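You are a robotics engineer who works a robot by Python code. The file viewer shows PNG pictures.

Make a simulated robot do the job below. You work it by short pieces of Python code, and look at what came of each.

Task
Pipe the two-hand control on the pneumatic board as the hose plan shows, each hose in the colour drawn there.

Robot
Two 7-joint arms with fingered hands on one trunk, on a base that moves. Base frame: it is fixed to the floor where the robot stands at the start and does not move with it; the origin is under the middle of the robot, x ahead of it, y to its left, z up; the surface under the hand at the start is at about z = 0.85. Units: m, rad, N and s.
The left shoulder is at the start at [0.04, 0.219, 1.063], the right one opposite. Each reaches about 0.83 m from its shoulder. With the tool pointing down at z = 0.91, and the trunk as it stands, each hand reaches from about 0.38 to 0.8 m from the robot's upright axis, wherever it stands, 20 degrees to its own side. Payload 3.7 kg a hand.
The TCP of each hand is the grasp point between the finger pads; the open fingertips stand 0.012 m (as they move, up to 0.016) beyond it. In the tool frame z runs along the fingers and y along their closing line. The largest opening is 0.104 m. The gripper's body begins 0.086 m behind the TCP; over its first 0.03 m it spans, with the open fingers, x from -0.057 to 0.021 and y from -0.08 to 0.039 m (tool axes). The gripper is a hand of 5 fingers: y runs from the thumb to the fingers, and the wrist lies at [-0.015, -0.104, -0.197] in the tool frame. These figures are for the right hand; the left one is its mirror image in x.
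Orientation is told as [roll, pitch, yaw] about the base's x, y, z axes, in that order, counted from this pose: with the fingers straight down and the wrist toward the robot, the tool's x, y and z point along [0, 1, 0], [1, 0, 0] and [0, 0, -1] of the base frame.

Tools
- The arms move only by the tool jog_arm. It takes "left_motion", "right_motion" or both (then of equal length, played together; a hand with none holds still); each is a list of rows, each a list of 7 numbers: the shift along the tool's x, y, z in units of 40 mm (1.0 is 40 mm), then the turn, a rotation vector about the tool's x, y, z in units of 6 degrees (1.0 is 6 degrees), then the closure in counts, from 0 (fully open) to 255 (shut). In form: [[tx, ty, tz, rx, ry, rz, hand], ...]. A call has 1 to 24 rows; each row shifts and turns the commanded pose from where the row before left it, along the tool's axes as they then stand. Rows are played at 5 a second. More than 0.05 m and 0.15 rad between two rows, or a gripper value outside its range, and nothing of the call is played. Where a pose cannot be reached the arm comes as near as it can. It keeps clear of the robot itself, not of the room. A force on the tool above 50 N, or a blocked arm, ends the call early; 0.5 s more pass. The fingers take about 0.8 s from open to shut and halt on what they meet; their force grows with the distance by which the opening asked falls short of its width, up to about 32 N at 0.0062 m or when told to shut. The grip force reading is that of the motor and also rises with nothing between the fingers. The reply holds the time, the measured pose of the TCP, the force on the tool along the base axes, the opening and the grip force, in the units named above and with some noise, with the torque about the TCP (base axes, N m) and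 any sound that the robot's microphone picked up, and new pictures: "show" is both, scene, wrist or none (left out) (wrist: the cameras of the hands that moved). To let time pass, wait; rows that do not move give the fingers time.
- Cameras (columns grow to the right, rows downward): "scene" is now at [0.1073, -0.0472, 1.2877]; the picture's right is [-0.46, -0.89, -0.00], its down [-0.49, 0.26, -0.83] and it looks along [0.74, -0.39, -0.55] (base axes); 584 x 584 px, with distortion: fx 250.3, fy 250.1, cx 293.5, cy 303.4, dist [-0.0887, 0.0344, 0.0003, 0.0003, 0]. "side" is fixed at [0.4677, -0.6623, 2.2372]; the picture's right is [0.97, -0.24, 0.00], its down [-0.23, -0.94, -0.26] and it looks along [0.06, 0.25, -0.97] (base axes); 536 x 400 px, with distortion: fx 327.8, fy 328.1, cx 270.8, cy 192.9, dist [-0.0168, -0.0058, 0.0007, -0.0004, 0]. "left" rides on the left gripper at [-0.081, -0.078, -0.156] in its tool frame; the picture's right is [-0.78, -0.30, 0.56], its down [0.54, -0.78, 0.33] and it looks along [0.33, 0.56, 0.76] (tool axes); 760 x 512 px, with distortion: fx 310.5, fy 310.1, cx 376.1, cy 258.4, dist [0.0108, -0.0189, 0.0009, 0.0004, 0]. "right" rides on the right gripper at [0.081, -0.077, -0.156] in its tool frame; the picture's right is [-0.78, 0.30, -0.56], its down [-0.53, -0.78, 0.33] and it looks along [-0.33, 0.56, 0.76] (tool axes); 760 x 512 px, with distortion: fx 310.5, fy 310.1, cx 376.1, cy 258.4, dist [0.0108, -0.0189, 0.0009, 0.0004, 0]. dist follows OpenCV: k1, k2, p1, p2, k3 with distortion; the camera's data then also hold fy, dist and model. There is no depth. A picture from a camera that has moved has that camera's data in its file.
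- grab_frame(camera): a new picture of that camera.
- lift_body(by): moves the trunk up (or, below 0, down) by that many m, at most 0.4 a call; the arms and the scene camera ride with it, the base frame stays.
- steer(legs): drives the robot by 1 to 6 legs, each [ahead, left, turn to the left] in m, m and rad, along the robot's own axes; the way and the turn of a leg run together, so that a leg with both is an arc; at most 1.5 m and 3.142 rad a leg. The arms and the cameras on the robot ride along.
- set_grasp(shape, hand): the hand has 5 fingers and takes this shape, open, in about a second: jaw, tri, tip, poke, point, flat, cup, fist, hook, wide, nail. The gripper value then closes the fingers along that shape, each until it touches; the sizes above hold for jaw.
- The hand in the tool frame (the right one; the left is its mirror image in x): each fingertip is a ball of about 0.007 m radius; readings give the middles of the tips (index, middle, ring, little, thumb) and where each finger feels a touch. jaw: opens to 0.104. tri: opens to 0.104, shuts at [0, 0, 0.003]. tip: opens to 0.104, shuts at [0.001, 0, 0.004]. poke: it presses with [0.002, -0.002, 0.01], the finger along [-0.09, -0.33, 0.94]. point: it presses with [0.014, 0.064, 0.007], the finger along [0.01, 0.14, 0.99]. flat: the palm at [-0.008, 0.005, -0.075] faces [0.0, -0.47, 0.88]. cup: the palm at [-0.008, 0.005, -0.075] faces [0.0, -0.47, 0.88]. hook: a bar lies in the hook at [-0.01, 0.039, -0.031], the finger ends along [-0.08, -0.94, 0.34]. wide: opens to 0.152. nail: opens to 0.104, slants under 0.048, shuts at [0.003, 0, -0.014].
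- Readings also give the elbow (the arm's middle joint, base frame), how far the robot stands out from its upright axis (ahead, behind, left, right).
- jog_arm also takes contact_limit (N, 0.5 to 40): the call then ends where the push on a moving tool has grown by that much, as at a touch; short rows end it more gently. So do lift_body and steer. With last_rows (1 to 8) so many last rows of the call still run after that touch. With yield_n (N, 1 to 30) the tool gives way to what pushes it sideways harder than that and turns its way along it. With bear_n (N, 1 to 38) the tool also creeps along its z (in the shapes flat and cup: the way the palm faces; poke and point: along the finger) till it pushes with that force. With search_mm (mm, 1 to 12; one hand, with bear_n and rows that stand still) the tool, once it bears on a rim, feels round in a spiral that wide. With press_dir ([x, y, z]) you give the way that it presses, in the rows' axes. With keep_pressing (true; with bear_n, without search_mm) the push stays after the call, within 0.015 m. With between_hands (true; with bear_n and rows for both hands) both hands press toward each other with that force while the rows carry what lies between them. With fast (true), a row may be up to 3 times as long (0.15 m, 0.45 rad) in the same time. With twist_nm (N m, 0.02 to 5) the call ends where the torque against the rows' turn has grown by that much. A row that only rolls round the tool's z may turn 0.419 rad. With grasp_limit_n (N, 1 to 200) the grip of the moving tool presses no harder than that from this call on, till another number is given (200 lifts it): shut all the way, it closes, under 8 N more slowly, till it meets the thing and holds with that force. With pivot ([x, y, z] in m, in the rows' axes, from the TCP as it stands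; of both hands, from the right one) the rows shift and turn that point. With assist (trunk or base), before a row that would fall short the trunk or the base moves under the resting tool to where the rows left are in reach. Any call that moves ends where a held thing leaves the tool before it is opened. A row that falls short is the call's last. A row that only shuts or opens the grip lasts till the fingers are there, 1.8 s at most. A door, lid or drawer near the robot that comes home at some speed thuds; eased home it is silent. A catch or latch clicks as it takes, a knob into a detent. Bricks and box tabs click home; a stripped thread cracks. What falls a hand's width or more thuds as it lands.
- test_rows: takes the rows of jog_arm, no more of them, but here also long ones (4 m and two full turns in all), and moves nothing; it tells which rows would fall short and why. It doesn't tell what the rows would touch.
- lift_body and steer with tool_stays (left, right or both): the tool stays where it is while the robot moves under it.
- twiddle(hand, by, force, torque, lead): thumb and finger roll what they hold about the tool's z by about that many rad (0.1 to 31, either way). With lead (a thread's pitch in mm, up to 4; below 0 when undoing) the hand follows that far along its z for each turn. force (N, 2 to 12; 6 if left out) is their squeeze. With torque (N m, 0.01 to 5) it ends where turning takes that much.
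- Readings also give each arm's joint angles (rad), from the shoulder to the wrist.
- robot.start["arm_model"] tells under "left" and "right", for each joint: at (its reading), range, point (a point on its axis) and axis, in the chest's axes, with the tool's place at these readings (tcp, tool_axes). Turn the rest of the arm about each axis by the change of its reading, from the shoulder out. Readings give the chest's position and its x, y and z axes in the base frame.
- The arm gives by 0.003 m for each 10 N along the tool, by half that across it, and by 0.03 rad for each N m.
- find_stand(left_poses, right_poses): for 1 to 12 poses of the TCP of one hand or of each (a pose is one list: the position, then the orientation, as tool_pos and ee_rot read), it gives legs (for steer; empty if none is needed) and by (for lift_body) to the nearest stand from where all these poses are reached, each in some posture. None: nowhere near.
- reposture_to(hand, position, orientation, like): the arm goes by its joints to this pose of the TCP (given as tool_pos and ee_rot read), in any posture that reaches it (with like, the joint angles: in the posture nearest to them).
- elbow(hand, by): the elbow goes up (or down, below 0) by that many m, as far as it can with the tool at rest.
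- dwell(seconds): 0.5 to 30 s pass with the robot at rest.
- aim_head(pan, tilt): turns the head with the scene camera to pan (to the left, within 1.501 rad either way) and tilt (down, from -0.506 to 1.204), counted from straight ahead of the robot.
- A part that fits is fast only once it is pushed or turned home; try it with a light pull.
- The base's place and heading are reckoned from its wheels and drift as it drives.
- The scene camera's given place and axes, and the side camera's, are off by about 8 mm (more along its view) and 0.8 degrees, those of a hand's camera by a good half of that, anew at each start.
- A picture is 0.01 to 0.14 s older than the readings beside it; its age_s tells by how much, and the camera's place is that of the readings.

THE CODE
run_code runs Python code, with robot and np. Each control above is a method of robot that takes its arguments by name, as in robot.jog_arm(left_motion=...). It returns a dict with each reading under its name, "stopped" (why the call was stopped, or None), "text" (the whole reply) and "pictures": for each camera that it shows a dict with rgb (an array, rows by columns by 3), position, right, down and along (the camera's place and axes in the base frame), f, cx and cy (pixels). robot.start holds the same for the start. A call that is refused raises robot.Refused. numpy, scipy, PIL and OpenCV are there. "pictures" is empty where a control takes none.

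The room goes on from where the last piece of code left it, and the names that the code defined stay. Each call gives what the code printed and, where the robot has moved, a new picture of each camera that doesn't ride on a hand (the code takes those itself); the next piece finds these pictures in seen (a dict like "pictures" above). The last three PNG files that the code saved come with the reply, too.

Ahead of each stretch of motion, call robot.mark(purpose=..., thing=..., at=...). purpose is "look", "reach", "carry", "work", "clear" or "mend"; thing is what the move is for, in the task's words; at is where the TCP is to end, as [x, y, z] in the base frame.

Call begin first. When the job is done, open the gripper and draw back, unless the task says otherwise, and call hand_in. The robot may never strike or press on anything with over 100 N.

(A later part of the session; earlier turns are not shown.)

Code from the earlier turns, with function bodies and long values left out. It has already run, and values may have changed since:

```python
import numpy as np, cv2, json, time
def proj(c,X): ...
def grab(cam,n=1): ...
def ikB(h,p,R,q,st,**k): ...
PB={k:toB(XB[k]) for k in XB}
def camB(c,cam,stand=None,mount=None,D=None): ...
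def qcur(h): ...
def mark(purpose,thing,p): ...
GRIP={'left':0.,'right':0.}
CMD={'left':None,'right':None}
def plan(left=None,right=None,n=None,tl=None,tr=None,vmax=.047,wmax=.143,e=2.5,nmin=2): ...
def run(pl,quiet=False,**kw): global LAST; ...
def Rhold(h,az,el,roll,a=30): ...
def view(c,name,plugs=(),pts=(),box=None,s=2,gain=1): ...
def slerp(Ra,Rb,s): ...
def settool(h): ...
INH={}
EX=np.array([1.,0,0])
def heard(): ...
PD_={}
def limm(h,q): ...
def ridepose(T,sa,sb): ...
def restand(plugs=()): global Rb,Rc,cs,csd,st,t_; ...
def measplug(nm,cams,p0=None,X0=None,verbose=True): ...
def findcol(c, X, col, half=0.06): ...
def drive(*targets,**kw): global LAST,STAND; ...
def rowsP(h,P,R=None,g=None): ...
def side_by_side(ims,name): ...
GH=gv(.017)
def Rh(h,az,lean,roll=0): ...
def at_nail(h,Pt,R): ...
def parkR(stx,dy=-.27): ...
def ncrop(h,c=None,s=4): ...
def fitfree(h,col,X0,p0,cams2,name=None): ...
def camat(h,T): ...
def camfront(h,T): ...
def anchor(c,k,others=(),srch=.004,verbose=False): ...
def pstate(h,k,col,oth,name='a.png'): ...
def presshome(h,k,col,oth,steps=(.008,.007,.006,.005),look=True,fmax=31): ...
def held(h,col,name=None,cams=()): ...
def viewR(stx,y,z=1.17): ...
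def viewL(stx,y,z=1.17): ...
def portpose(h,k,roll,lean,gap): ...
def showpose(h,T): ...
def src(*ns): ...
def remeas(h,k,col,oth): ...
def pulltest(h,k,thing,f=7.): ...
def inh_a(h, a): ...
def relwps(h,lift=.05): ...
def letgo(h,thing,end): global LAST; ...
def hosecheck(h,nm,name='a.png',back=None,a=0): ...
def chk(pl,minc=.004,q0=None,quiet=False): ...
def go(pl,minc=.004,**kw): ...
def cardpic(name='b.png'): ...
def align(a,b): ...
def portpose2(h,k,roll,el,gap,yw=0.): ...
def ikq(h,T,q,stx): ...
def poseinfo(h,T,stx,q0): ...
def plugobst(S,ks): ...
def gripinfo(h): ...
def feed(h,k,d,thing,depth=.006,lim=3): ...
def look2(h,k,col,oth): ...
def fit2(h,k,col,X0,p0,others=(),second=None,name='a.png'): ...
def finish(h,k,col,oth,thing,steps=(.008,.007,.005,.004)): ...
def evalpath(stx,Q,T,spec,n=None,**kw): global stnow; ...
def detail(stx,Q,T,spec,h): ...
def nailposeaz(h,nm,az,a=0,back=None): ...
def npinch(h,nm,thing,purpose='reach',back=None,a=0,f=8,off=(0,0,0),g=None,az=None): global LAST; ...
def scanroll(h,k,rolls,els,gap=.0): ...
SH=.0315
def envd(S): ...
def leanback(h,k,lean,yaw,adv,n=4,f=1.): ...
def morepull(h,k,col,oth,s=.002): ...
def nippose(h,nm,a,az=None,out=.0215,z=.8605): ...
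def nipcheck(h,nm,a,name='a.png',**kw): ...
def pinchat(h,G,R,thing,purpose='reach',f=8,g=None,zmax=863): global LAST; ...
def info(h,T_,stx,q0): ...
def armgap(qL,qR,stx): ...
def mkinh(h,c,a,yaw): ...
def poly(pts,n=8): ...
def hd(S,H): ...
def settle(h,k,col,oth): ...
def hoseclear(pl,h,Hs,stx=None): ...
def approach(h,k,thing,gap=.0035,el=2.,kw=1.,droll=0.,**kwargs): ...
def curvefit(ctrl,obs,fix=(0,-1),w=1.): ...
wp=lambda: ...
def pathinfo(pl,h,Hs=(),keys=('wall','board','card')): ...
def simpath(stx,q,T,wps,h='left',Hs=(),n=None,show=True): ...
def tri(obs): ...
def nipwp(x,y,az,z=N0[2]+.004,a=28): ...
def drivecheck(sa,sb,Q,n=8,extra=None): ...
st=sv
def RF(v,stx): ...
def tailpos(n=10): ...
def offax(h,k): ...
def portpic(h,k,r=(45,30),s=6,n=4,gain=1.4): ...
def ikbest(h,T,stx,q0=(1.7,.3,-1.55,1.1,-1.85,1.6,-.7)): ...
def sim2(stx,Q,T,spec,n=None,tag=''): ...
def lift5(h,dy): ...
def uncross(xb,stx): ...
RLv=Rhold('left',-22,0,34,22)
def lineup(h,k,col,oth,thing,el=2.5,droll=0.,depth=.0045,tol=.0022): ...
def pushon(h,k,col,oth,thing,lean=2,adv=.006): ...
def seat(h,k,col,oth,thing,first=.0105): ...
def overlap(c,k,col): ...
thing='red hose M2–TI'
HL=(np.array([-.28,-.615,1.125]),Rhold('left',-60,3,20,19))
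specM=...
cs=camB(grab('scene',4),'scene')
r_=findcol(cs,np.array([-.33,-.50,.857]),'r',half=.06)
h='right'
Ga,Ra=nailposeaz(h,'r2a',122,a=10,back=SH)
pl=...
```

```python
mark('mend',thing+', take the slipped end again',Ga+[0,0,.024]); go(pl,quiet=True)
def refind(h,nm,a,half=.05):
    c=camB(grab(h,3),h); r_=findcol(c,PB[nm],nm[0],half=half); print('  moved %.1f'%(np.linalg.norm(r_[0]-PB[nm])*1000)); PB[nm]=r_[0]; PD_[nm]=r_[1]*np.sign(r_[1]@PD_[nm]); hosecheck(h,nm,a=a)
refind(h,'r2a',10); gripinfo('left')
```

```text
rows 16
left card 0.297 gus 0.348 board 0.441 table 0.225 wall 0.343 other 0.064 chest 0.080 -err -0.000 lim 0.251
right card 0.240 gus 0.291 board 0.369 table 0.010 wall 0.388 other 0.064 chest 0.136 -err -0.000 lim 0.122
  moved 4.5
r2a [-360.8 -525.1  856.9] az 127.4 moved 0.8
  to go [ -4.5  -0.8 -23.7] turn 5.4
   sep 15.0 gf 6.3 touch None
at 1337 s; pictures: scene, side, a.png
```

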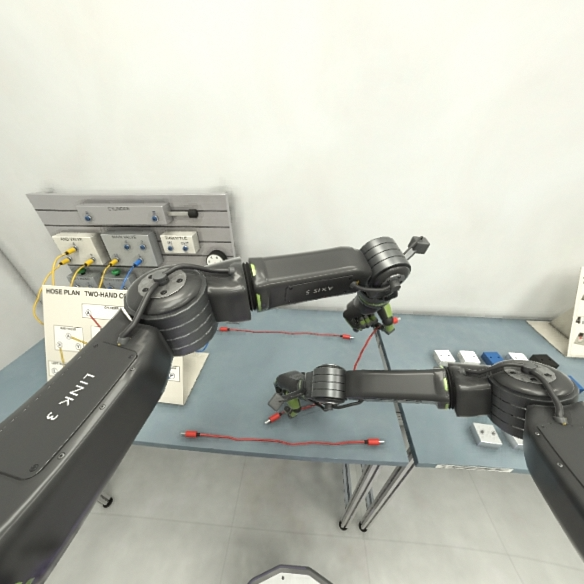

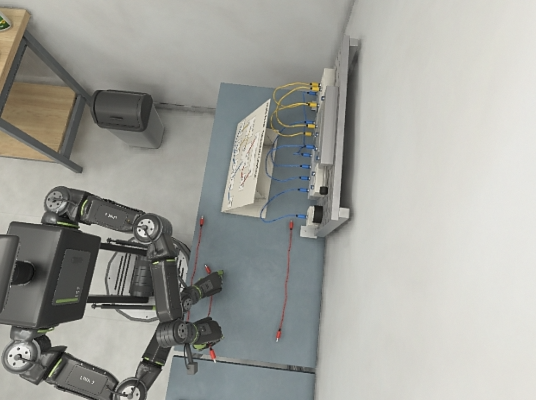

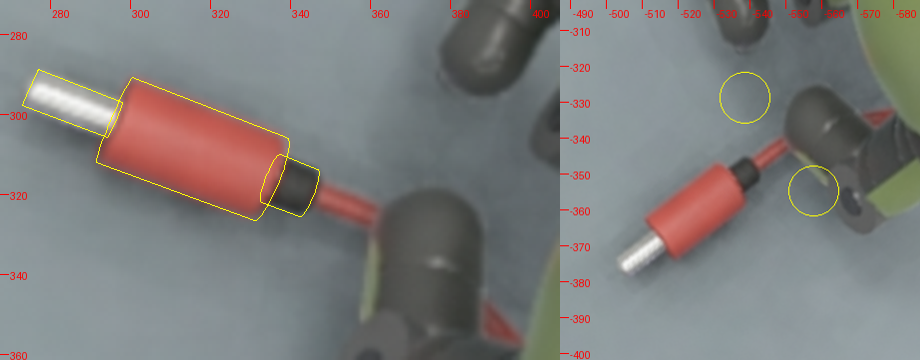

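```python
def lift5f(h,dxy):
    p,R=CMD[h]; dxy=np.r_[dxy,0]; mark('carry',thing,p+dxy+[0,0,.05]); P=[p+dxy*f+[0,0,z] for f,z in ((0,.006),(.08,.014),(.25,.024),(.55,.036),(1,.05))]
    run(rowsP(h,P),quiet=True,grasp_limit_n=14)
def pinchpic(h,name='a.png'):
    c=camB(grab(h,4),h); b=(320,250,480,360) if h=='left' else (270,250,430,360); return view(c,name,box=b,s=5,gain=1.5)
npinch(h,'r2a',thing,a=10,back=.032,az=125); gripinfo(h); lift5f(h,[.004,-.006]); held(h,'r'); gripinfo(h); pinchpic(h)
```

```text
down: [857.  857.4] [ 0.2 -0.2  1.5] stopped  shut: [856.3 857.2] [-0.2 -0.1  2.7] gf 0.7
   sep 15.7 gf 0.7 touch [None, None, None, None, [-0.001, -0.0037, -0.0073]]
  plug in tool [30.4  0.6  0.3] a 20.7 yaw -2.0 boot end - pads [8.8 1.3 3.4] [97]
   sep 11.1 gf 6.1 touch None
at 1343 s; pictures: scene, side, a.png
```

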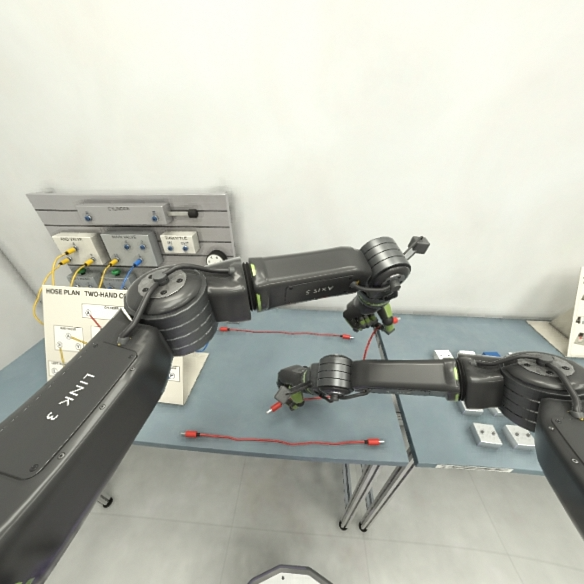

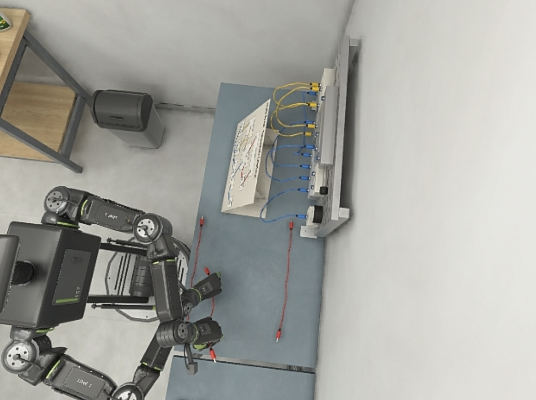

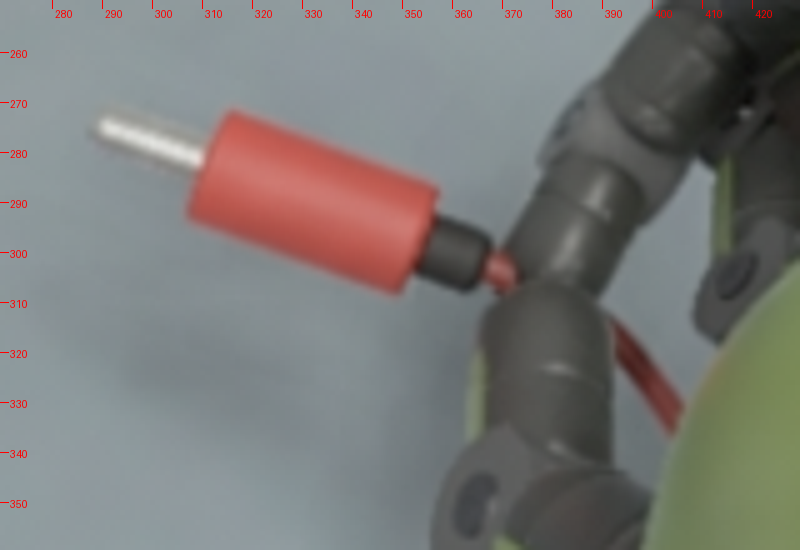

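```python
Q={'left':qcur('left'),'right':qcur('right')}; settool('left'); settool('right'); T=dict(CMD); y0=st[1]; RRv=Rhold('right',22,0,32,20)
def uncrossM(y0,xs):
    CL=(np.array([xs+.56,y0+.095,1.265]),RLv); CRt=(np.array([xs+.545,y0-.11,1.265]),RRv); pL,RL=CMD['left']
    return {'right':[(np.array([xs+.435,y0-.02,.97]),Rh('right',100,12),255),(np.array([xs+.42,y0-.115,1.04]),Rh('right',75,14,5),255),(np.array([xs+.46,y0-.16,1.15]),Rh('right',48,20,20),255),CRt+(255,)],
            'left':[(pL+[.01,.035,.02],slerp(pL if False else RL,RLv,.2),255),(np.array([xs+.56,y0-.04,1.16]),slerp(RL,RLv,.5),255),(np.array([xs+.56,y0+.045,1.21]),slerp(RL,RLv,.8),255),CL+(255,)]}
specU=uncrossM(y0,st[0]); M,pl,Q1,T1=evalpath(st,Q,T,specU,n=22,tl=[.25,.5,.75,1],tr=[.25,.5,.75,1]); print(M); print('gap',np.linalg.norm(pl['left']['P']-pl['right']['P'],axis=1).round(2))
```

```text
{'left': {'card': 0.236, 'gus': 0.335, 'board': 0.294, 'table': 0.224, 'wall': 0.321, 'other': 0.051, 'chest': 0.085, '-err': -0.0, 'lim': 0.25}, 'right': {'card': 0.249, 'gus': 0.3, 'board': 0.373, 'table': 0.034, 'wall': 0.333, 'other': 0.051, 'chest': 0.143, '-err': -0.0, 'lim': 0.163}}
gap [0.29 0.29 0.28 0.26 0.24 0.23 0.21 0.2  0.19 0.19 0.19 0.2  0.21 0.21 0.22 0.23 0.24 0.24 0.23 0.23 0.22 0.21 0.21]
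at 1343 s; pictures: none, as the robot has not moved
```

```python
mark('carry',thing,PB['TI']-EX*.07); go(plan(**specU,n=22,tl=[.25,.5,.75,1],tr=[.25,.5,.75,1]),quiet=True); gripinfo('left'); gripinfo('right'); print(heard()); side_by_side([pinchpic('left',None),pinchpic('right',None)],'a.png')
```

```text
rows 22
left card 0.236 gus 0.334 board 0.294 table 0.224 wall 0.321 other 0.051 chest 0.084 -err -0.000 lim 0.248
right card 0.249 gus 0.300 board 0.373 table 0.034 wall 0.333 other 0.051 chest 0.144 -err -0.000 lim 0.163
   sep 9.8 gf 13.9 touch None
   sep 10.6 gf 6.5 touch None
['heard: thud']
at 1353 s; pictures: scene, side, a.png
```

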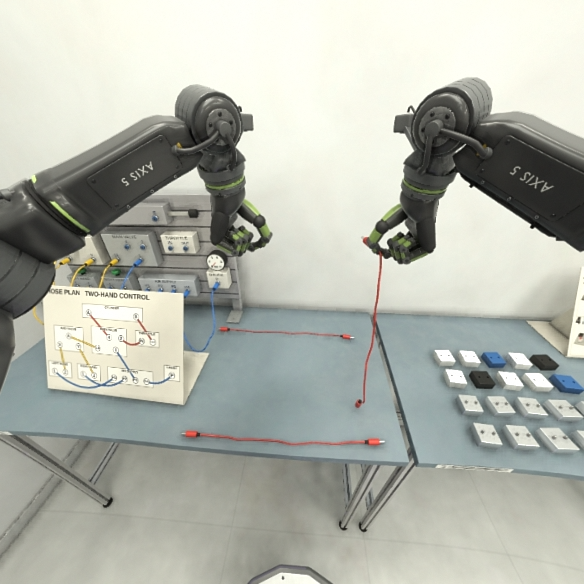

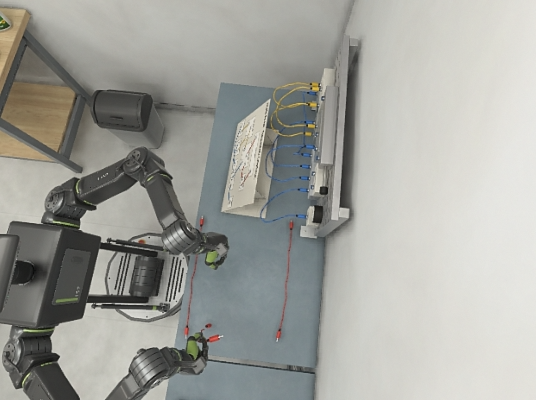

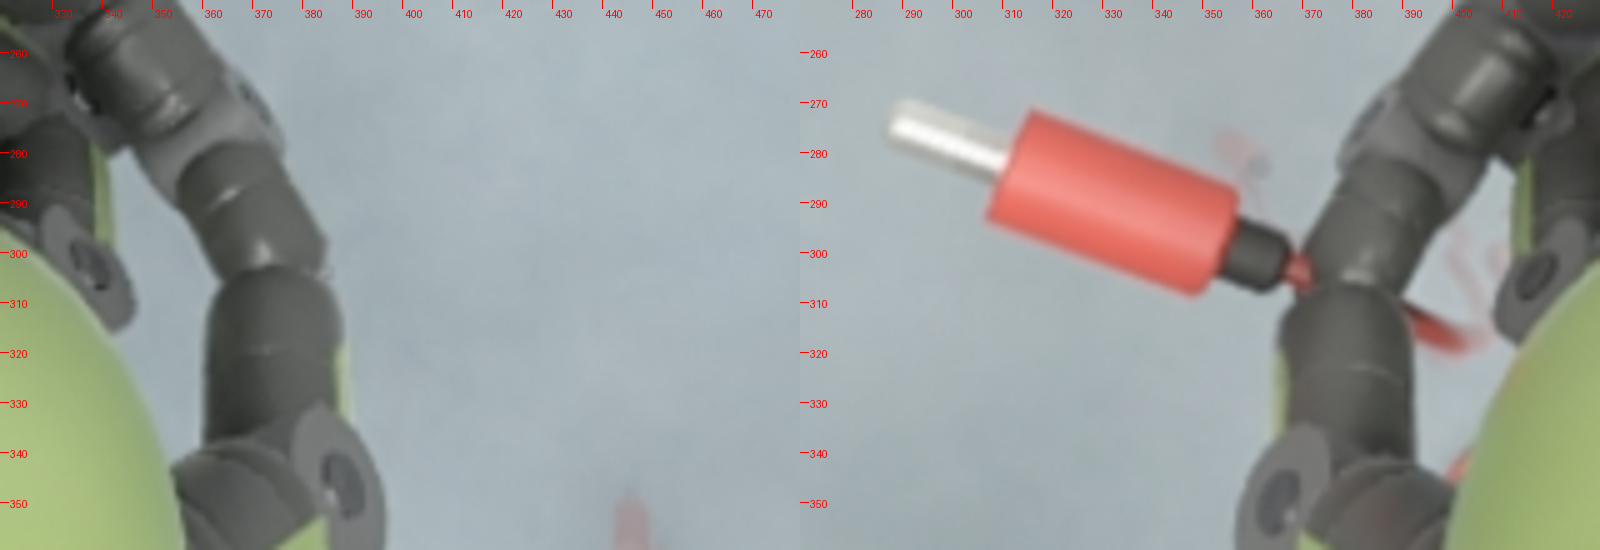

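```python
q0=qcur('left'); print(q0)
for az in (50,70,90):
    for dx in (.36,.41,.46):
        out=[]
        for dy in (.05,.15,.25):
            R_=Rh('left',az,12); P_=np.array([st[0]+dx,st[1]+dy,.848]); q=q0.copy(); P0,R00=CMD['left']; em=0; lm=9
            for s in np.linspace(0,1,14)[1:]:
                q,e=ikB('left',P0*(1-s)+s*P_,slerp(R00,R_,min(1,s*1.2)),q,st); em=max(em,e); lm=min(lm,limm('left',q))
            out.append('dy%.2f e%.0f/%.0f lim %.2f %s'%(dy,e*1000,em*1000,lm,q.round(1)))
        print(az,dx,' | '.join(out))
```

```text
[ 1.972  0.435 -1.4    1.281 -1.529  1.759 -0.88 ]
50 0.36 dy0.05 e0/0 lim 0.07 [ 1.3 -0.  -1.9  1.4 -1.5  1.8  0.8] | dy0.15 e0/0 lim 0.08 [ 1.4  0.3 -1.9  1.6 -1.5  1.8  0.7] | dy0.25 e0/0 lim 0.07 [ 1.4  0.6 -2.   1.7 -1.7  1.8  0.6]
50 0.41 dy0.05 e0/0 lim 0.06 [ 1.3 -0.1 -1.9  1.1 -1.5  1.8  0.6] | dy0.15 e0/0 lim 0.07 [ 1.4  0.2 -1.9  1.4 -1.6  1.8  0.6] | dy0.25 e0/0 lim 0.08 [ 1.4  0.5 -1.9  1.5 -1.7  1.8  0.4]
50 0.46 dy0.05 e0/0 lim 0.04 [ 1.3 -0.2 -1.9  0.8 -1.6  1.9  0.4] | dy0.15 e0/0 lim 0.06 [ 1.4  0.2 -1.9  1.1 -1.6  1.8  0.4] | dy0.25 e0/0 lim 0.08 [ 1.4  0.4 -1.9  1.3 -1.7  1.8  0.3]
70 0.36 dy0.05 e0/0 lim 0.07 [ 1.3  0.  -1.9  1.3 -1.3  1.8  1. ] | dy0.15 e0/0 lim 0.07 [ 1.3  0.3 -1.9  1.5 -1.4  1.7  0.9] | dy0.25 e0/0 lim 0.06 [ 1.4  0.6 -1.9  1.6 -1.5  1.7  0.8]
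70 0.41 dy0.05 e0/0 lim 0.06 [ 1.3 -0.  -1.8  1.  -1.4  1.8  0.8] | dy0.15 e0/0 lim 0.06 [ 1.3  0.3 -1.9  1.3 -1.4  1.8  0.7] | dy0.25 e0/0 lim 0.06 [ 1.4  0.5 -1.9  1.4 -1.5  1.8  0.6]
70 0.46 dy0.05 e0/0 lim 0.02 [ 1.3 -0.2 -1.8  0.6 -1.4  1.9  0.5] | dy0.15 e0/0 lim 0.04 [ 1.3  0.1 -1.8  0.9 -1.5  1.8  0.6] | dy0.25 e0/0 lim 0.05 [ 1.3  0.4 -1.9  1.1 -1.5  1.8  0.5]
90 0.36 dy0.05 e0/0 lim 0.07 [ 1.3  0.1 -1.8  1.2 -1.2  1.7  1.2] | dy0.15 e0/0 lim 0.07 [ 1.3  0.4 -1.8  1.4 -1.3  1.7  1.1] | dy0.25 e0/0 lim 0.06 [ 1.3  0.6 -1.9  1.5 -1.4  1.7  0.9]
90 0.41 dy0.05 e0/0 lim 0.06 [ 1.3  0.  -1.8  0.9 -1.3  1.8  1. ] | dy0.15 e0/0 lim 0.06 [ 1.3  0.3 -1.8  1.2 -1.3  1.7  0.9] | dy0.25 e0/0 lim 0.05 [ 1.3  0.5 -1.8  1.3 -1.4  1.8  0.8]
90 0.46 dy0.05 e0/0 lim 0.04 [ 1.3 -0.2 -1.8  0.4 -1.3  1.9  0.7] | dy0.15 e0/0 lim 0.04 [ 1.3  0.2 -1.8  0.8 -1.3  1.8  0.7] | dy0.25 e0/0 lim 0.05 [ 1.3  0.4 -1.8  0.9 -1.4  1.8  0.6]
at 1353 s; pictures: none, as the robot has not moved
```

```python
settool('left'); settool('right'); Q={'left':qcur('left'),'right':qcur('right')}; T=dict(CMD); RHo=Rhold('right',-5,12,30,18); pR,RR=T['right']
LW=(np.array([-.31,-.21,1.21]),Rh('left',15,14,18),GH)
specM={'right':[(np.array([-.305,-.56,1.29]),slerp(RR,RHo,.7),255),(np.array([-.315,-.475,1.285]),RHo,255),(np.array([-.318,-.50,1.245]),RHo,255),(np.array([-.32,-.62,1.17]),RHo,255),(np.array([-.32,-.75,1.11]),RHo,255)],'left':[(np.array([-.29,-.28,1.25]),slerp(T['left'][1],LW[1],.7),GH),LW]}
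M,pl,Q1,T1=evalpath(st,Q,T,specM,n=24,tr=[.24,.45,.6,.8,1],tl=[.3,1]); print(M,Q1)
SU=(st[0]+.055,st[1]-.09,0,st[3]); T2={h_:ridepose(T1[h_],st,SU) for h_ in T1}; print(drivecheck(st,SU,Q1),T2['left'][0],T2['right'][0])
Gb=np.array([-.305,-.58,.848]); Rb2=Rh('left',95,12)
Q3,T3=sim2(SU,Q1,T2,{'left':[(np.array([-.30,-.45,1.04]),Rh('left',70,12,5),GH),(Gb+[0,.02,.08],Rb2,GH),(Gb,Rb2,GH)]},tag='L pick')
CL=(np.array([SU[0]+.56,SU[1]+.095,1.265]),RLv); CRt=(np.array([SU[0]+.545,SU[1]-.11,1.265]),RRv)
Q4,T4=sim2(SU,Q3,T3,{'left':[(Gb+[0,-.01,.06],Rb2,255),(np.array([-.27,-.59,1.05]),Rh('left',45,14,10),255),CL+(255,)],'right':[CRt+(255,)]},tag='up')
```

```text
{'left': {'card': 0.143, 'gus': 0.225, 'board': 0.273, 'table': 0.345, 'wall': 0.321, 'other': 0.076, 'chest': 0.145, '-err': -0.0, 'lim': 0.02}, 'right': {'card': 0.265, 'gus': 0.371, 'board': 0.358, 'table': 0.242, 'wall': 0.333, 'other': 0.076, 'chest': 0.058, '-err': -0.0, 'lim': 0.153}} {'left': array([ 2.101,  0.947, -1.725,  1.497, -1.69 ,  1.96 , -0.777]), 'right': array([ 1.874,  0.741, -1.688,  2.048, -1.809,  1.61 ,  0.006])}
{'l.card': 0.102, 'l.gus': 0.225, 'l.board': 0.238, 'l.table': 0.345, 'l.wall': 0.298, 'r.card': 0.457, 'r.gus': 0.517, 'r.board': 0.519, 'r.table': 0.242, 'r.wall': 0.372} [-0.25  -0.306  1.21 ] [-0.267 -0.846  1.11 ]
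L pick rows 17
    l card 0.097 gus 0.192 board 0.227 table -0.014 wall 0.253 other 0.153 chest 0.106 -err -0.000 lim 0.032 [ 1.39  0.07 -2.02  0.79 -1.05  1.71  0.82]
up rows 23
    l card 0.218 gus 0.267 board 0.285 table -0.005 wall 0.254 other 0.068 chest 0.108 -err -0.000 lim 0.125 [ 2.09  0.46 -1.61  1.29 -1.39  1.65 -0.88]
    r card 0.523 gus 0.610 board 0.509 table 0.244 wall 0.278 other 0.068 chest 0.146 -err -0.000 lim 0.261 [ 2.04  0.5  -1.51  1.35 -1.45  1.75 -0.89]
at 1357 s; pictures: none, as the robot has not moved
```

```python
LW=(np.array([-.275,-.23,1.20]),Rh('left',15,14,28),GH); specM['left']=[(np.array([-.265,-.29,1.245]),slerp(T['left'][1],LW[1],.7),GH),LW]
mark('mend',thing+', lay the slipped end down',specM['right'][-1][0]); go(plan(**specM,n=24,tr=[.24,.45,.6,.8,1],tl=[.3,1]),quiet=True); GRIP['left']=GH; gripinfo('right')
cs=camB(grab('scene',3),'scene'); r_=findcol(cs,np.array([-.34,-.50,.857]),'r',half=.065); print(r_); view(cs,'a.png',box=(170,250,420,460),s=4,gain=1.2)
```

```text
rows 24
left card 0.109 gus 0.212 board 0.260 table 0.332 wall 0.320 other 0.101 chest 0.143 -err -0.000 lim 0.071
right card 0.265 gus 0.371 board 0.358 table 0.242 wall 0.333 other 0.101 chest 0.060 -err -0.000 lim 0.151
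   sep 11.0 gf 6.0 touch None
None
at 1364 s; pictures: scene, side, a.png
```

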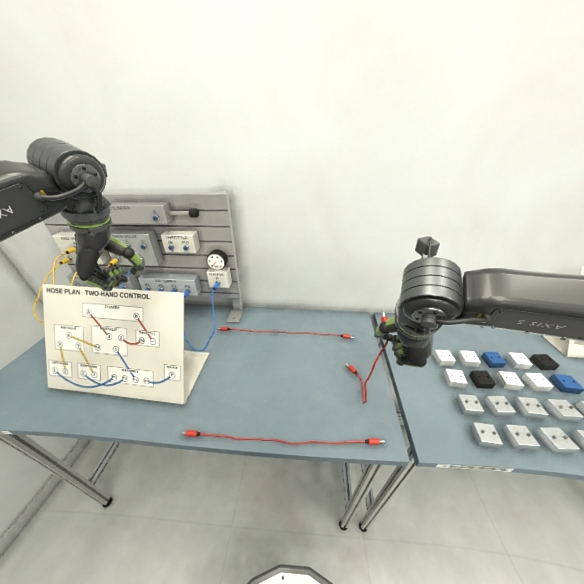

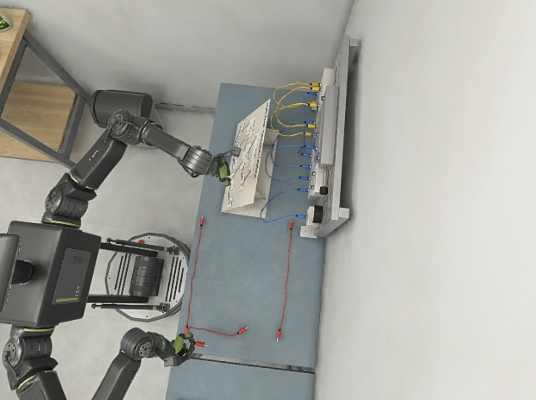

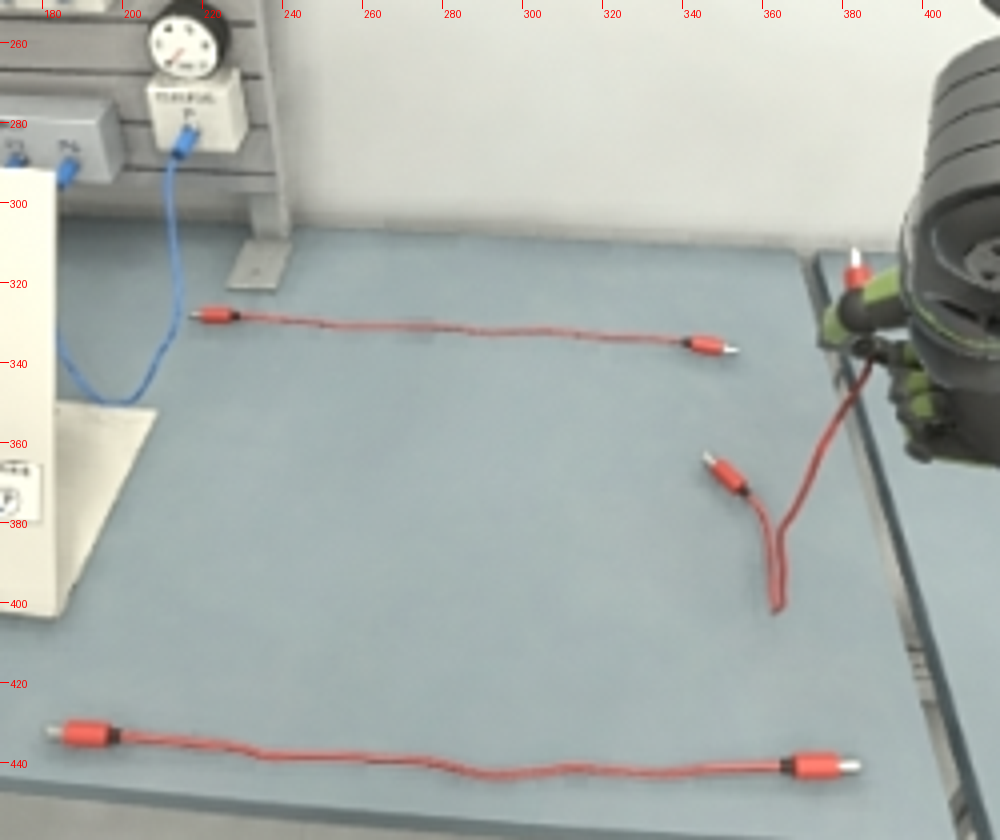

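```python
r_=findcol(cs,np.array([-.18,-.735,.857]),'r',half=.05); PB['r2b']=r_[0]; PD_['r2b']=r_[1]*np.sign(r_[1][0]); measplug('r2b',[cs]); settool('left'); settool('right'); Q={'left':qcur('left'),'right':qcur('right')}; T=dict(CMD)
for SU,RT in [((-.71,-.84,-.2),(-.28,-.96,1.11)),((-.72,-.82,-.25),(-.28,-.97,1.11))]:
    SU=SU+(st[3],); Rt=ridepose((np.array(RT),Rhold('right',-12,12,32,18)),SU,st); print('pre-move to',Rt[0].round(3))
    Q1,T1=sim2(st,Q,T,{'right':[Rt+(255,)]}); T2={h_:ridepose(T1[h_],st,SU) for h_ in T1}; print(drivecheck(st,SU,Q1),T2['left'][0])
    for az,pp in ((35,(-.205,-.755)),(60,(-.21,-.77))):
        Rb2=Rh('left',az,12); Gb=np.r_[pp,.848]
        Q3,T3=sim2(SU,Q1,T2,{'left':[(Gb+[-.01,.12,.16],slerp(T2['left'][1],Rb2,.7),GH),(Gb+[0,.02,.07],Rb2,GH),(Gb,Rb2,GH)]},tag='L pick %d'%az)
```

```text
r2b [-188.5 -739.   857. ] az 38.3 moved 1.7
pre-move to [-0.369 -0.632  1.11 ]
 rows 5
    r card 0.359 gus 0.411 board 0.471 table 0.242 wall 0.431 other 0.276 chest 0.139 -err -0.000 lim 0.432 [ 1.96  0.42 -1.73  2.07 -1.71  1.55  0.27]
{'l.card': 0.09, 'l.gus': 0.216, 'l.board': 0.201, 'l.table': 0.336, 'l.wall': 0.161, 'r.card': 0.359, 'r.gus': 0.411, 'r.board': 0.471, 'r.table': 0.242, 'r.wall': 0.383} [-0.107 -0.588  1.201]
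L pick 35 rows 13
    l card 0.237 gus 0.328 board 0.241 table -0.014 wall 0.166 other 0.053 chest 0.124 -err -0.000 lim 0.130 [ 1.41  0.22 -1.99  1.15 -1.58  1.77  0.27]
L pick 60 rows 13
    l card 0.241 gus 0.335 board 0.242 table -0.014 wall 0.166 other 0.085 chest 0.114 -err -0.000 lim 0.105 [ 1.37  0.14 -1.96  0.87 -1.36  1.8   0.48]
pre-move to [-0.351 -0.636  1.11 ]
 rows 4
    r card 0.357 gus 0.412 board 0.461 table 0.242 wall 0.431 other 0.295 chest 0.143 -err -0.000 lim 0.460 [ 1.95  0.46 -1.74  2.03 -1.73  1.51  0.15]
{'l.card': 0.09, 'l.gus': 0.216, 'l.board': 0.201, 'l.table': 0.336, 'l.wall': 0.159, 'r.card': 0.357, 'r.gus': 0.412, 'r.board': 0.461, 'r.table': 0.242, 'r.wall': 0.383} [-0.105 -0.598  1.201]
L pick 35 rows 13
    l card 0.230 gus 0.325 board 0.245 table -0.014 wall 0.163 other 0.060 chest 0.124 -err -0.000 lim 0.128 [ 1.4   0.22 -1.99  1.1  -1.56  1.77  0.27]
L pick 60 rows 14
    l card 0.234 gus 0.331 board 0.245 table -0.014 wall 0.163 other 0.091 chest 0.113 -err -0.000 lim 0.101 [ 1.37  0.14 -1.96  0.81 -1.34  1.8   0.47]
at 1364 s; pictures: none, as the robot has not moved
```

```python
SU=(-.71,-.835,-.2,st[3]); Rt=ridepose((np.array([-.285,-.965,1.11]),Rhold('right',-12,12,32,18)),SU,st); mark('mend',thing+', make room for the left hand',[-.285,-.965,1.11]); go(plan(right=[Rt+(255,)],n=6),quiet=True)
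drive(SU[:3]); restand(); settool('left'); settool('right'); gripinfo('right'); print(CMD['right'][0],CMD['left'][0])
r_=findcol(cs,PB['r2b']+[-.01,-.01,0],'r',half=.055); print(r_); PB['r2b']=r_[0]; PD_['r2b']=r_[1]*np.sign(r_[1]@[1,1,0]); X,p_=measplug('r2b',[cs]); u=proj(cs,X)[0].round(); view(cs,'a.png',box=(u[0]-80,u[1]-80,u[0]+150,u[1]+100),s=4,plugs=[(X,p_)],gain=1.2)
```

```text
rows 6
right card 0.370 gus 0.421 board 0.480 table 0.242 wall 0.430 other 0.284 chest 0.144 -err -0.000 lim 0.408
stand [-0.712 -0.847 -0.217  1.229] None []
  only 0 marks
  st [-0.712 -0.847 -0.217  1.229]
   sep 11.0 gf 6.4 touch None
[-0.294 -0.988  1.108] [-0.107 -0.607  1.2  ]
(array([-0.193, -0.764,  0.857]), array([-0.851, -0.525,  0.   ]))
r2b [-193. -764.  857.] az 32.6 moved 0.5
at 1369 s; pictures: scene, side, a.png
```

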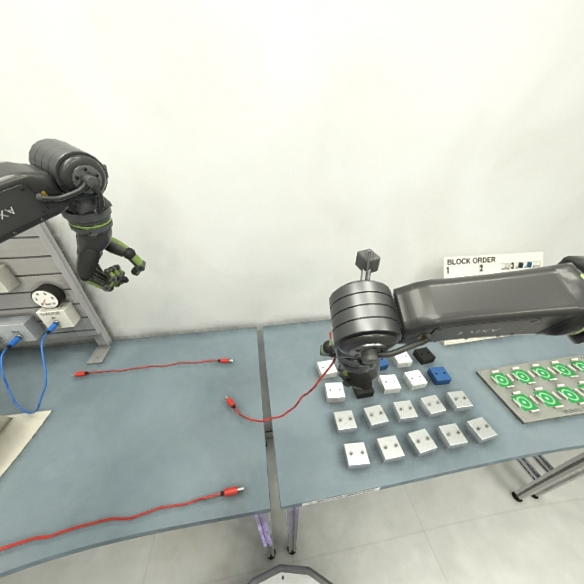

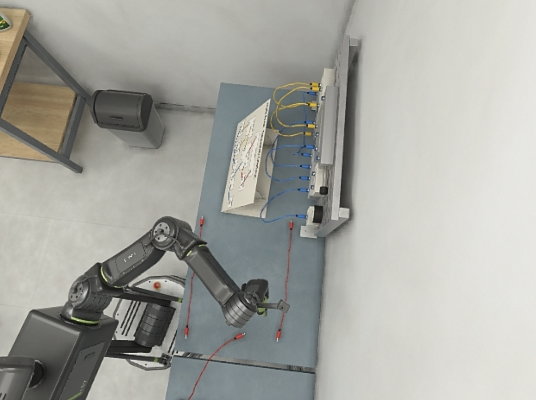

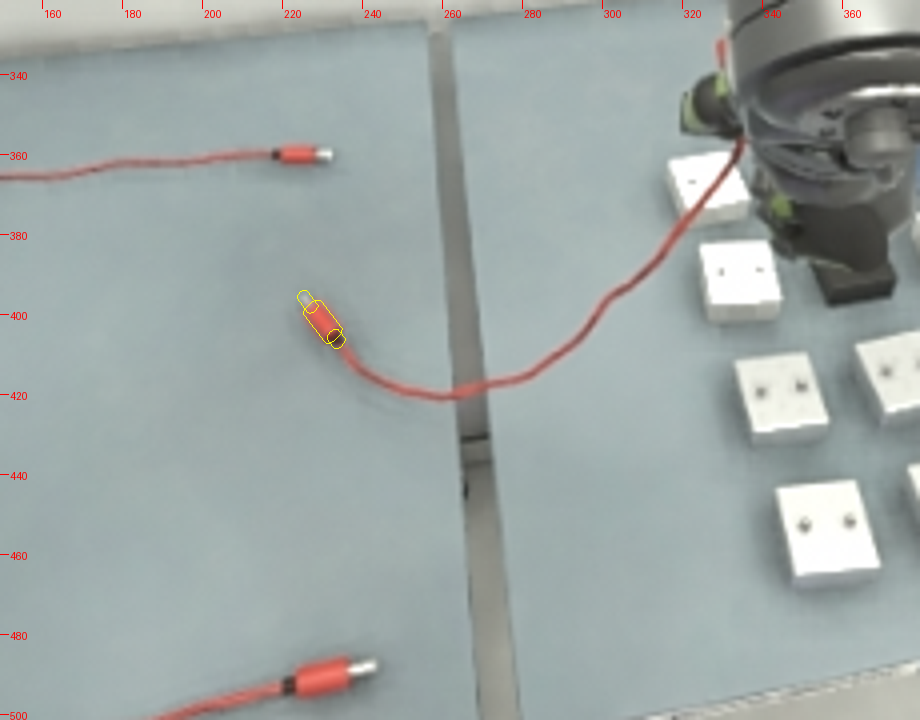

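```python
h='left'; Gb,Rb2=nailposeaz(h,'r2b',35,a=10,back=SH)
pl=plan(left=[(Gb+[.02,.09,.17],slerp(CMD[h][1],Rb2,.7),GH),(Gb+[.008,.015,.07],Rb2,GH),(Gb+[0,0,.024],Rb2,GH)],right=[(CMD['right'][0]+[0,0,-.04],CMD['right'][1],255)],n=15); mark('mend',thing+', take the slipped end again',Gb+[0,0,.024]); go(pl,quiet=True); refind(h,'r2b',10); gripinfo('right')
```

```text
rows 15
left card 0.257 gus 0.353 board 0.254 table 0.010 wall 0.163 other 0.048 chest 0.126 -err -0.000 lim 0.121
right card 0.685 gus 0.742 board 0.704 table 0.199 wall 0.397 other 0.048 chest 0.145 -err -0.000 lim 0.363
  moved 8.5
r2b [-199.1 -758.7  857. ] az 41.5 moved 1.4
  to go [ -3.6   2.4 -24. ] turn 6.5
   sep 11.0 gf 6.0 touch None
at 1373 s; pictures: scene, side, a.png
```

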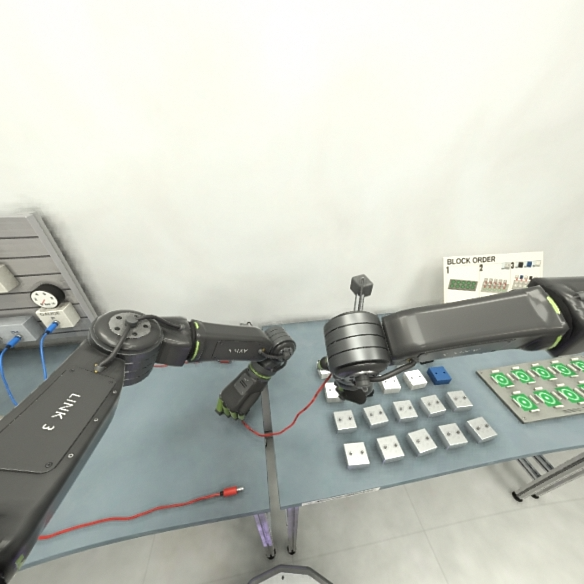

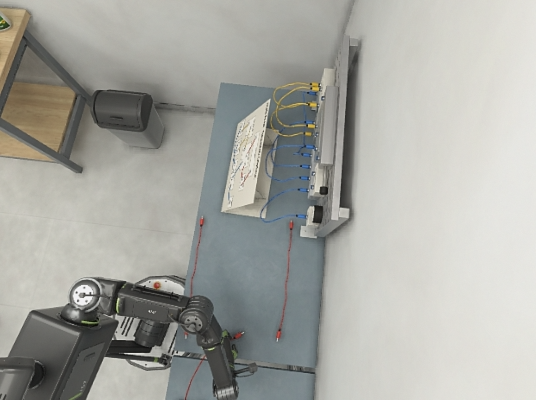

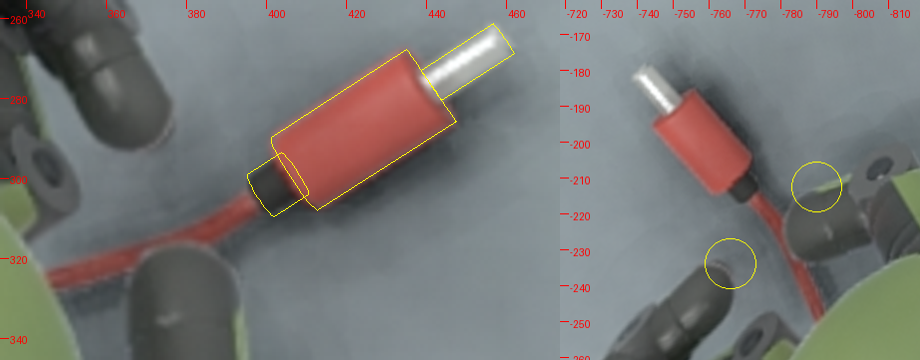

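```python
npinch(h,'r2b',thing,a=10,back=.032,az=37); gripinfo(h); lift5f(h,[-.006,-.008]); held(h,'r'); gripinfo(h); pinchpic(h)
```

```text
down: [857.3 857.6] [ 0.1 -0.1  1.9] stopped  shut: [857.6 859.4] [-0.2  0.2  2.1] gf 1.6
   sep 17.4 gf 1.6 touch [[-0.0003, 0.005, -0.0078], None, None, None, [0.0021, -0.0129, -0.0078]]
  plug in tool [-33.   -4.6  -3.6] a 9.5 yaw -3.7 boot end - pads [-7.9 -1.5  2.6] [109]
   sep 13.2 gf 6.6 touch None
at 1379 s; pictures: scene, side, a.png
```

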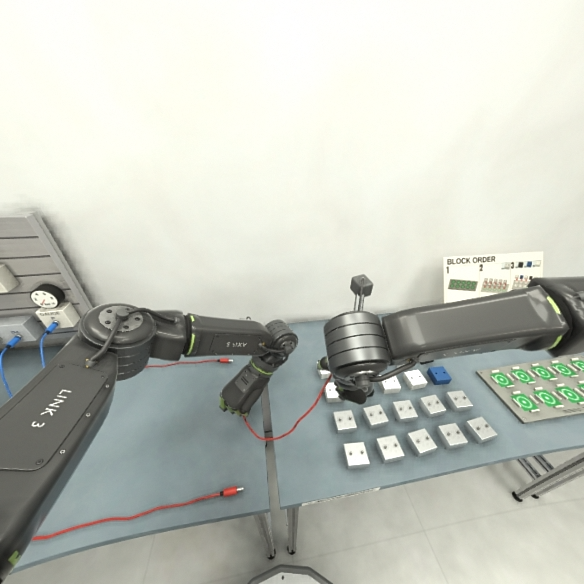

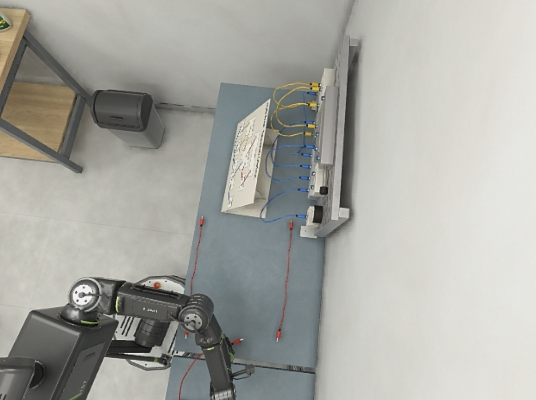

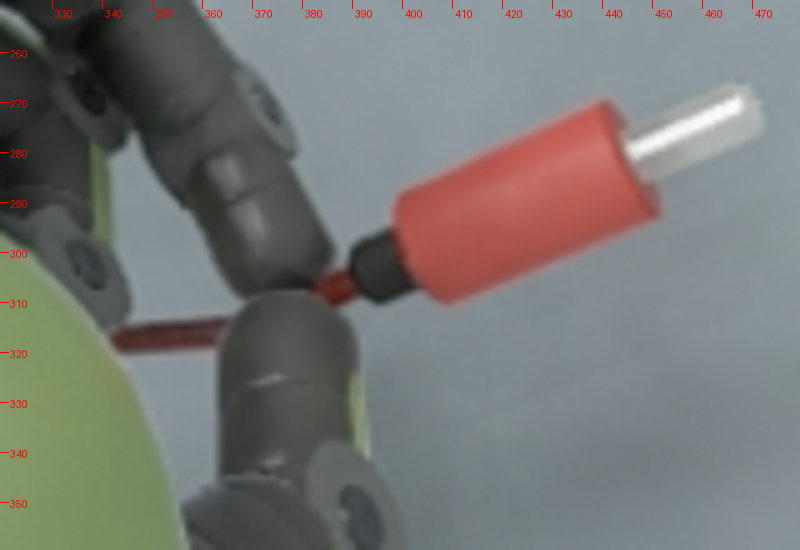

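```python
def carryposes(stx,gap=.21,z=1.265):
    s0=(0,0,0,stx[3]); return ridepose((np.array([.555,gap/2,z]),RLv),s0,stx),ridepose((np.array([.55,-gap/2,z]),RRv),s0,stx)
CL,CRt=carryposes(st); pL,RL=CMD['left']; pR,RR=CMD['right']
spec={'left':[(np.array([-.215,-.79,1.02]),slerp(RL,CL[1],.5),255),(pL*.25+CL[0]*.75+[0,.01,0],slerp(RL,CL[1],.9),255),CL+(255,)],'right':[(pR+[.01,-.02,.04],slerp(RR,CRt[1],.2),255),(pR*.35+CRt[0]*.65+[0,-.015,0],slerp(RR,CRt[1],.7),255),CRt+(255,)]}
pl=plan(**spec,n=18,tl=[.4,.75,1],tr=[.4,.75,1]); print(np.linalg.norm(pl['left']['P']-pl['right']['P'],axis=1).round(2),CL[0],CRt[0]); mark('carry',thing,PB['TI']-EX*.07); go(pl,quiet=True); gripinfo('left'); gripinfo('right'); print(heard()); side_by_side([pinchpic('left',None),pinchpic('right',None)],'a.png')
```

```text
[0.27 0.27 0.27 0.26 0.25 0.25 0.25 0.25 0.24 0.24 0.24 0.24 0.23 0.23 0.23 0.22 0.22 0.21 0.21] [-0.148 -0.864  1.265] [-0.198 -1.068  1.265]
rows 18
left card 0.292 gus 0.399 board 0.367 table 0.035 wall 0.209 other 0.040 chest 0.128 -err -0.000 lim 0.239
right card 0.685 gus 0.742 board 0.704 table 0.200 wall 0.266 other 0.040 chest 0.143 -err -0.000 lim 0.312
   sep 13.2 gf 5.7 touch None
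   sep 11.0 gf 5.9 touch None
[]
at 1383 s; pictures: scene, side, a.png
```

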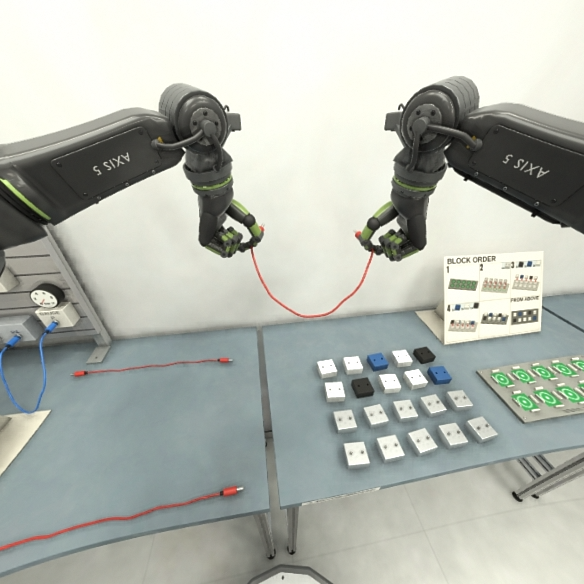

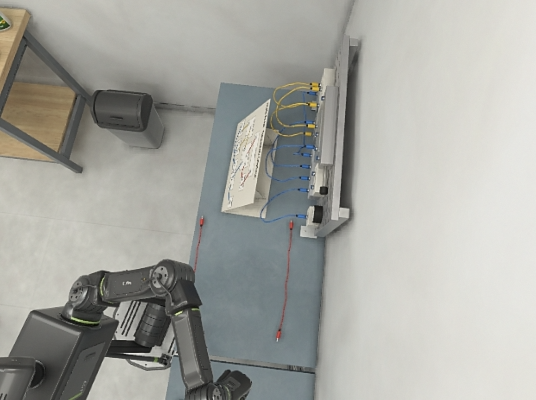

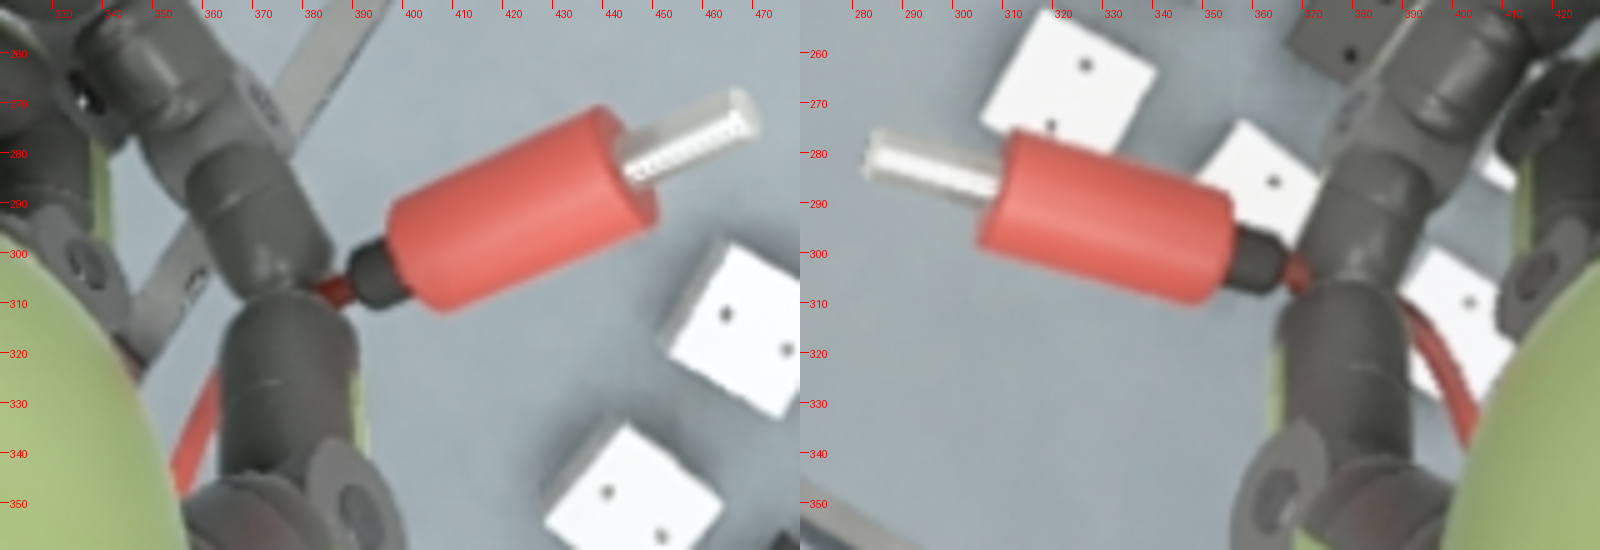

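```python
Q={'left':qcur('left'),'right':qcur('right')}; STI=(-.70,-.04,.08,st[3]); print(drivecheck(st,(-.72,-.55,0,st[3]),Q),drivecheck((-.72,-.55,0,st[3]),STI,Q))
mark('carry',thing,PB['TI']-EX*.07); drive((-.73,-.55,0),STI[:3]); restand(); settool('left'); settool('right'); gripinfo('left'); gripinfo('right'); print(CMD['left'][0],CMD['right'][0],heard())
held('right','r','a.png'); held('left','r','b.png')
```

```text
{'l.card': 0.179, 'l.gus': 0.327, 'l.board': 0.188, 'l.table': 0.358, 'l.wall': 0.212, 'r.card': 0.383, 'r.gus': 0.502, 'r.board': 0.357, 'r.table': 0.384, 'r.wall': 0.234} {'l.card': 0.142, 'l.gus': 0.28, 'l.board': 0.145, 'l.table': 0.383, 'l.wall': 0.224, 'r.card': 0.151, 'r.gus': 0.286, 'r.board': 0.124, 'r.table': 0.366, 'r.wall': 0.206}
stand [-0.695 -0.052  0.098  1.228] None []
  stand fit n 19 shift [1.5 0.  0.2] rms 0.09
  st [-0.694 -0.052  0.098  1.228]
   sep 13.2 gf 6.2 touch None
   sep 11.0 gf 5.5 touch None
[-0.152  0.106  1.263] [-0.133 -0.103  1.266] []
  plug in tool [31.3 -2.9 -2.4] a 11.2 yaw -11.0 boot end - pads [8.5 1.  4.8] [105]
  plug in tool [-32.8  -6.1  -5.7] a -5.5 yaw -9.7 boot end - pads [-7.7 -0.8  5.9] [114]
at 1426 s; pictures: scene, side, a.png, b.png
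```

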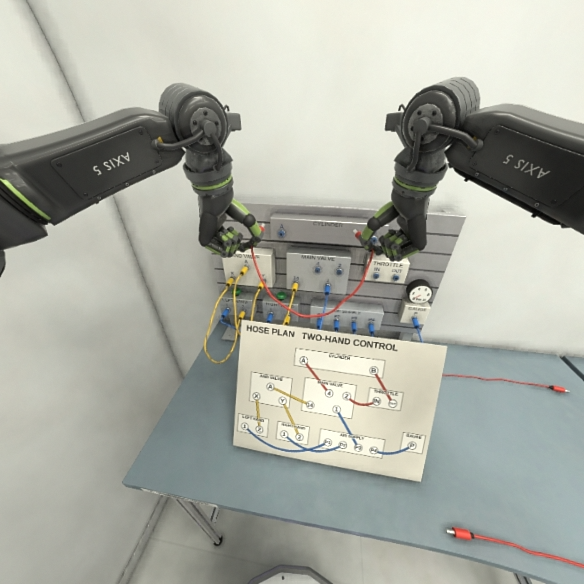

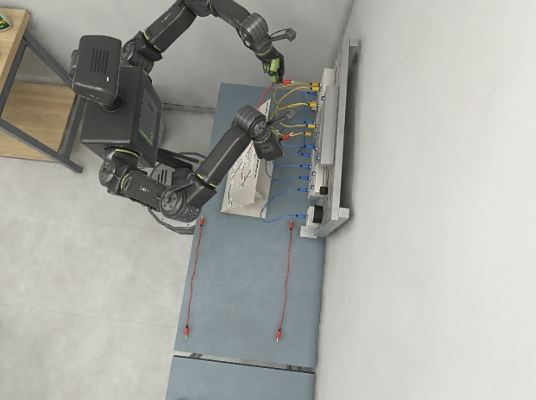

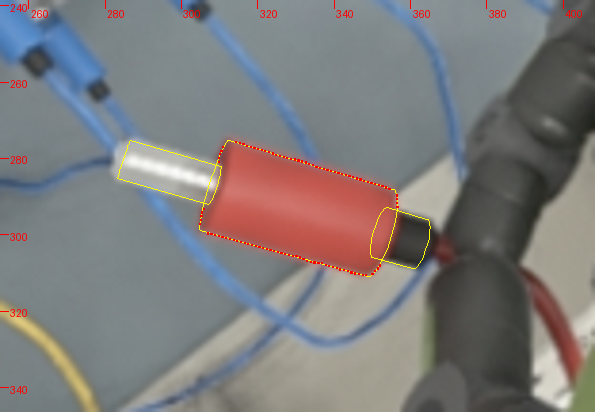

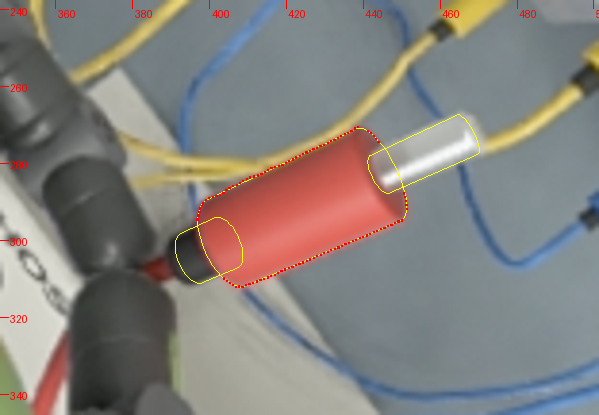

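```python
h='right'; k='TI'; oth=('TO',); Tp=portpose2(h,k,28,3,.024); showpose(h,Tp); VLh=(np.array([-.13,.045,1.25]),Rhold('left',-25,0,30,20)); print(proj(camat('left',VLh),PB[k]))
pl=plan(right=[(Tp[0]+[-.02,.01,.05],slerp(CMD[h][1],Tp[1],.7),255),Tp+(255,)],left=[VLh+(255,)],n=11); mark('carry',thing,Tp[0]); go(pl,quiet=True); d=settle(h,k,'r',oth); gripinfo(h); print(INH[h],qcur(h))
```

```text
camera [-0.024 -0.172  1.318] at engagement x 0.005 plug dir [0.999 0.    0.052]
[[657.783 341.413]]
rows 11
left card 0.133 gus 0.266 board 0.109 table 0.380 wall 0.195 other 0.118 chest 0.122 -err -0.000 lim 0.366
right card 0.057 gus 0.170 board 0.044 table 0.267 wall 0.117 other 0.118 chest 0.135 -err -0.000 lim 0.281
   2-view: tip->port [20.4  4.7 -0.1] dir [ 0.997 -0.079  0.014] edges [104, 66] tips-plug [-33.1   1.5   1.4]
   sep 11.0 gf 5.9 touch None
(array([ 0.034, -0.003, -0.003]), array([ 0.977, -0.104,  0.188])) [ 1.908  0.377 -1.754  1.094 -1.461  1.726 -0.524]
at 1429 s; pictures: scene, side, a.png
```

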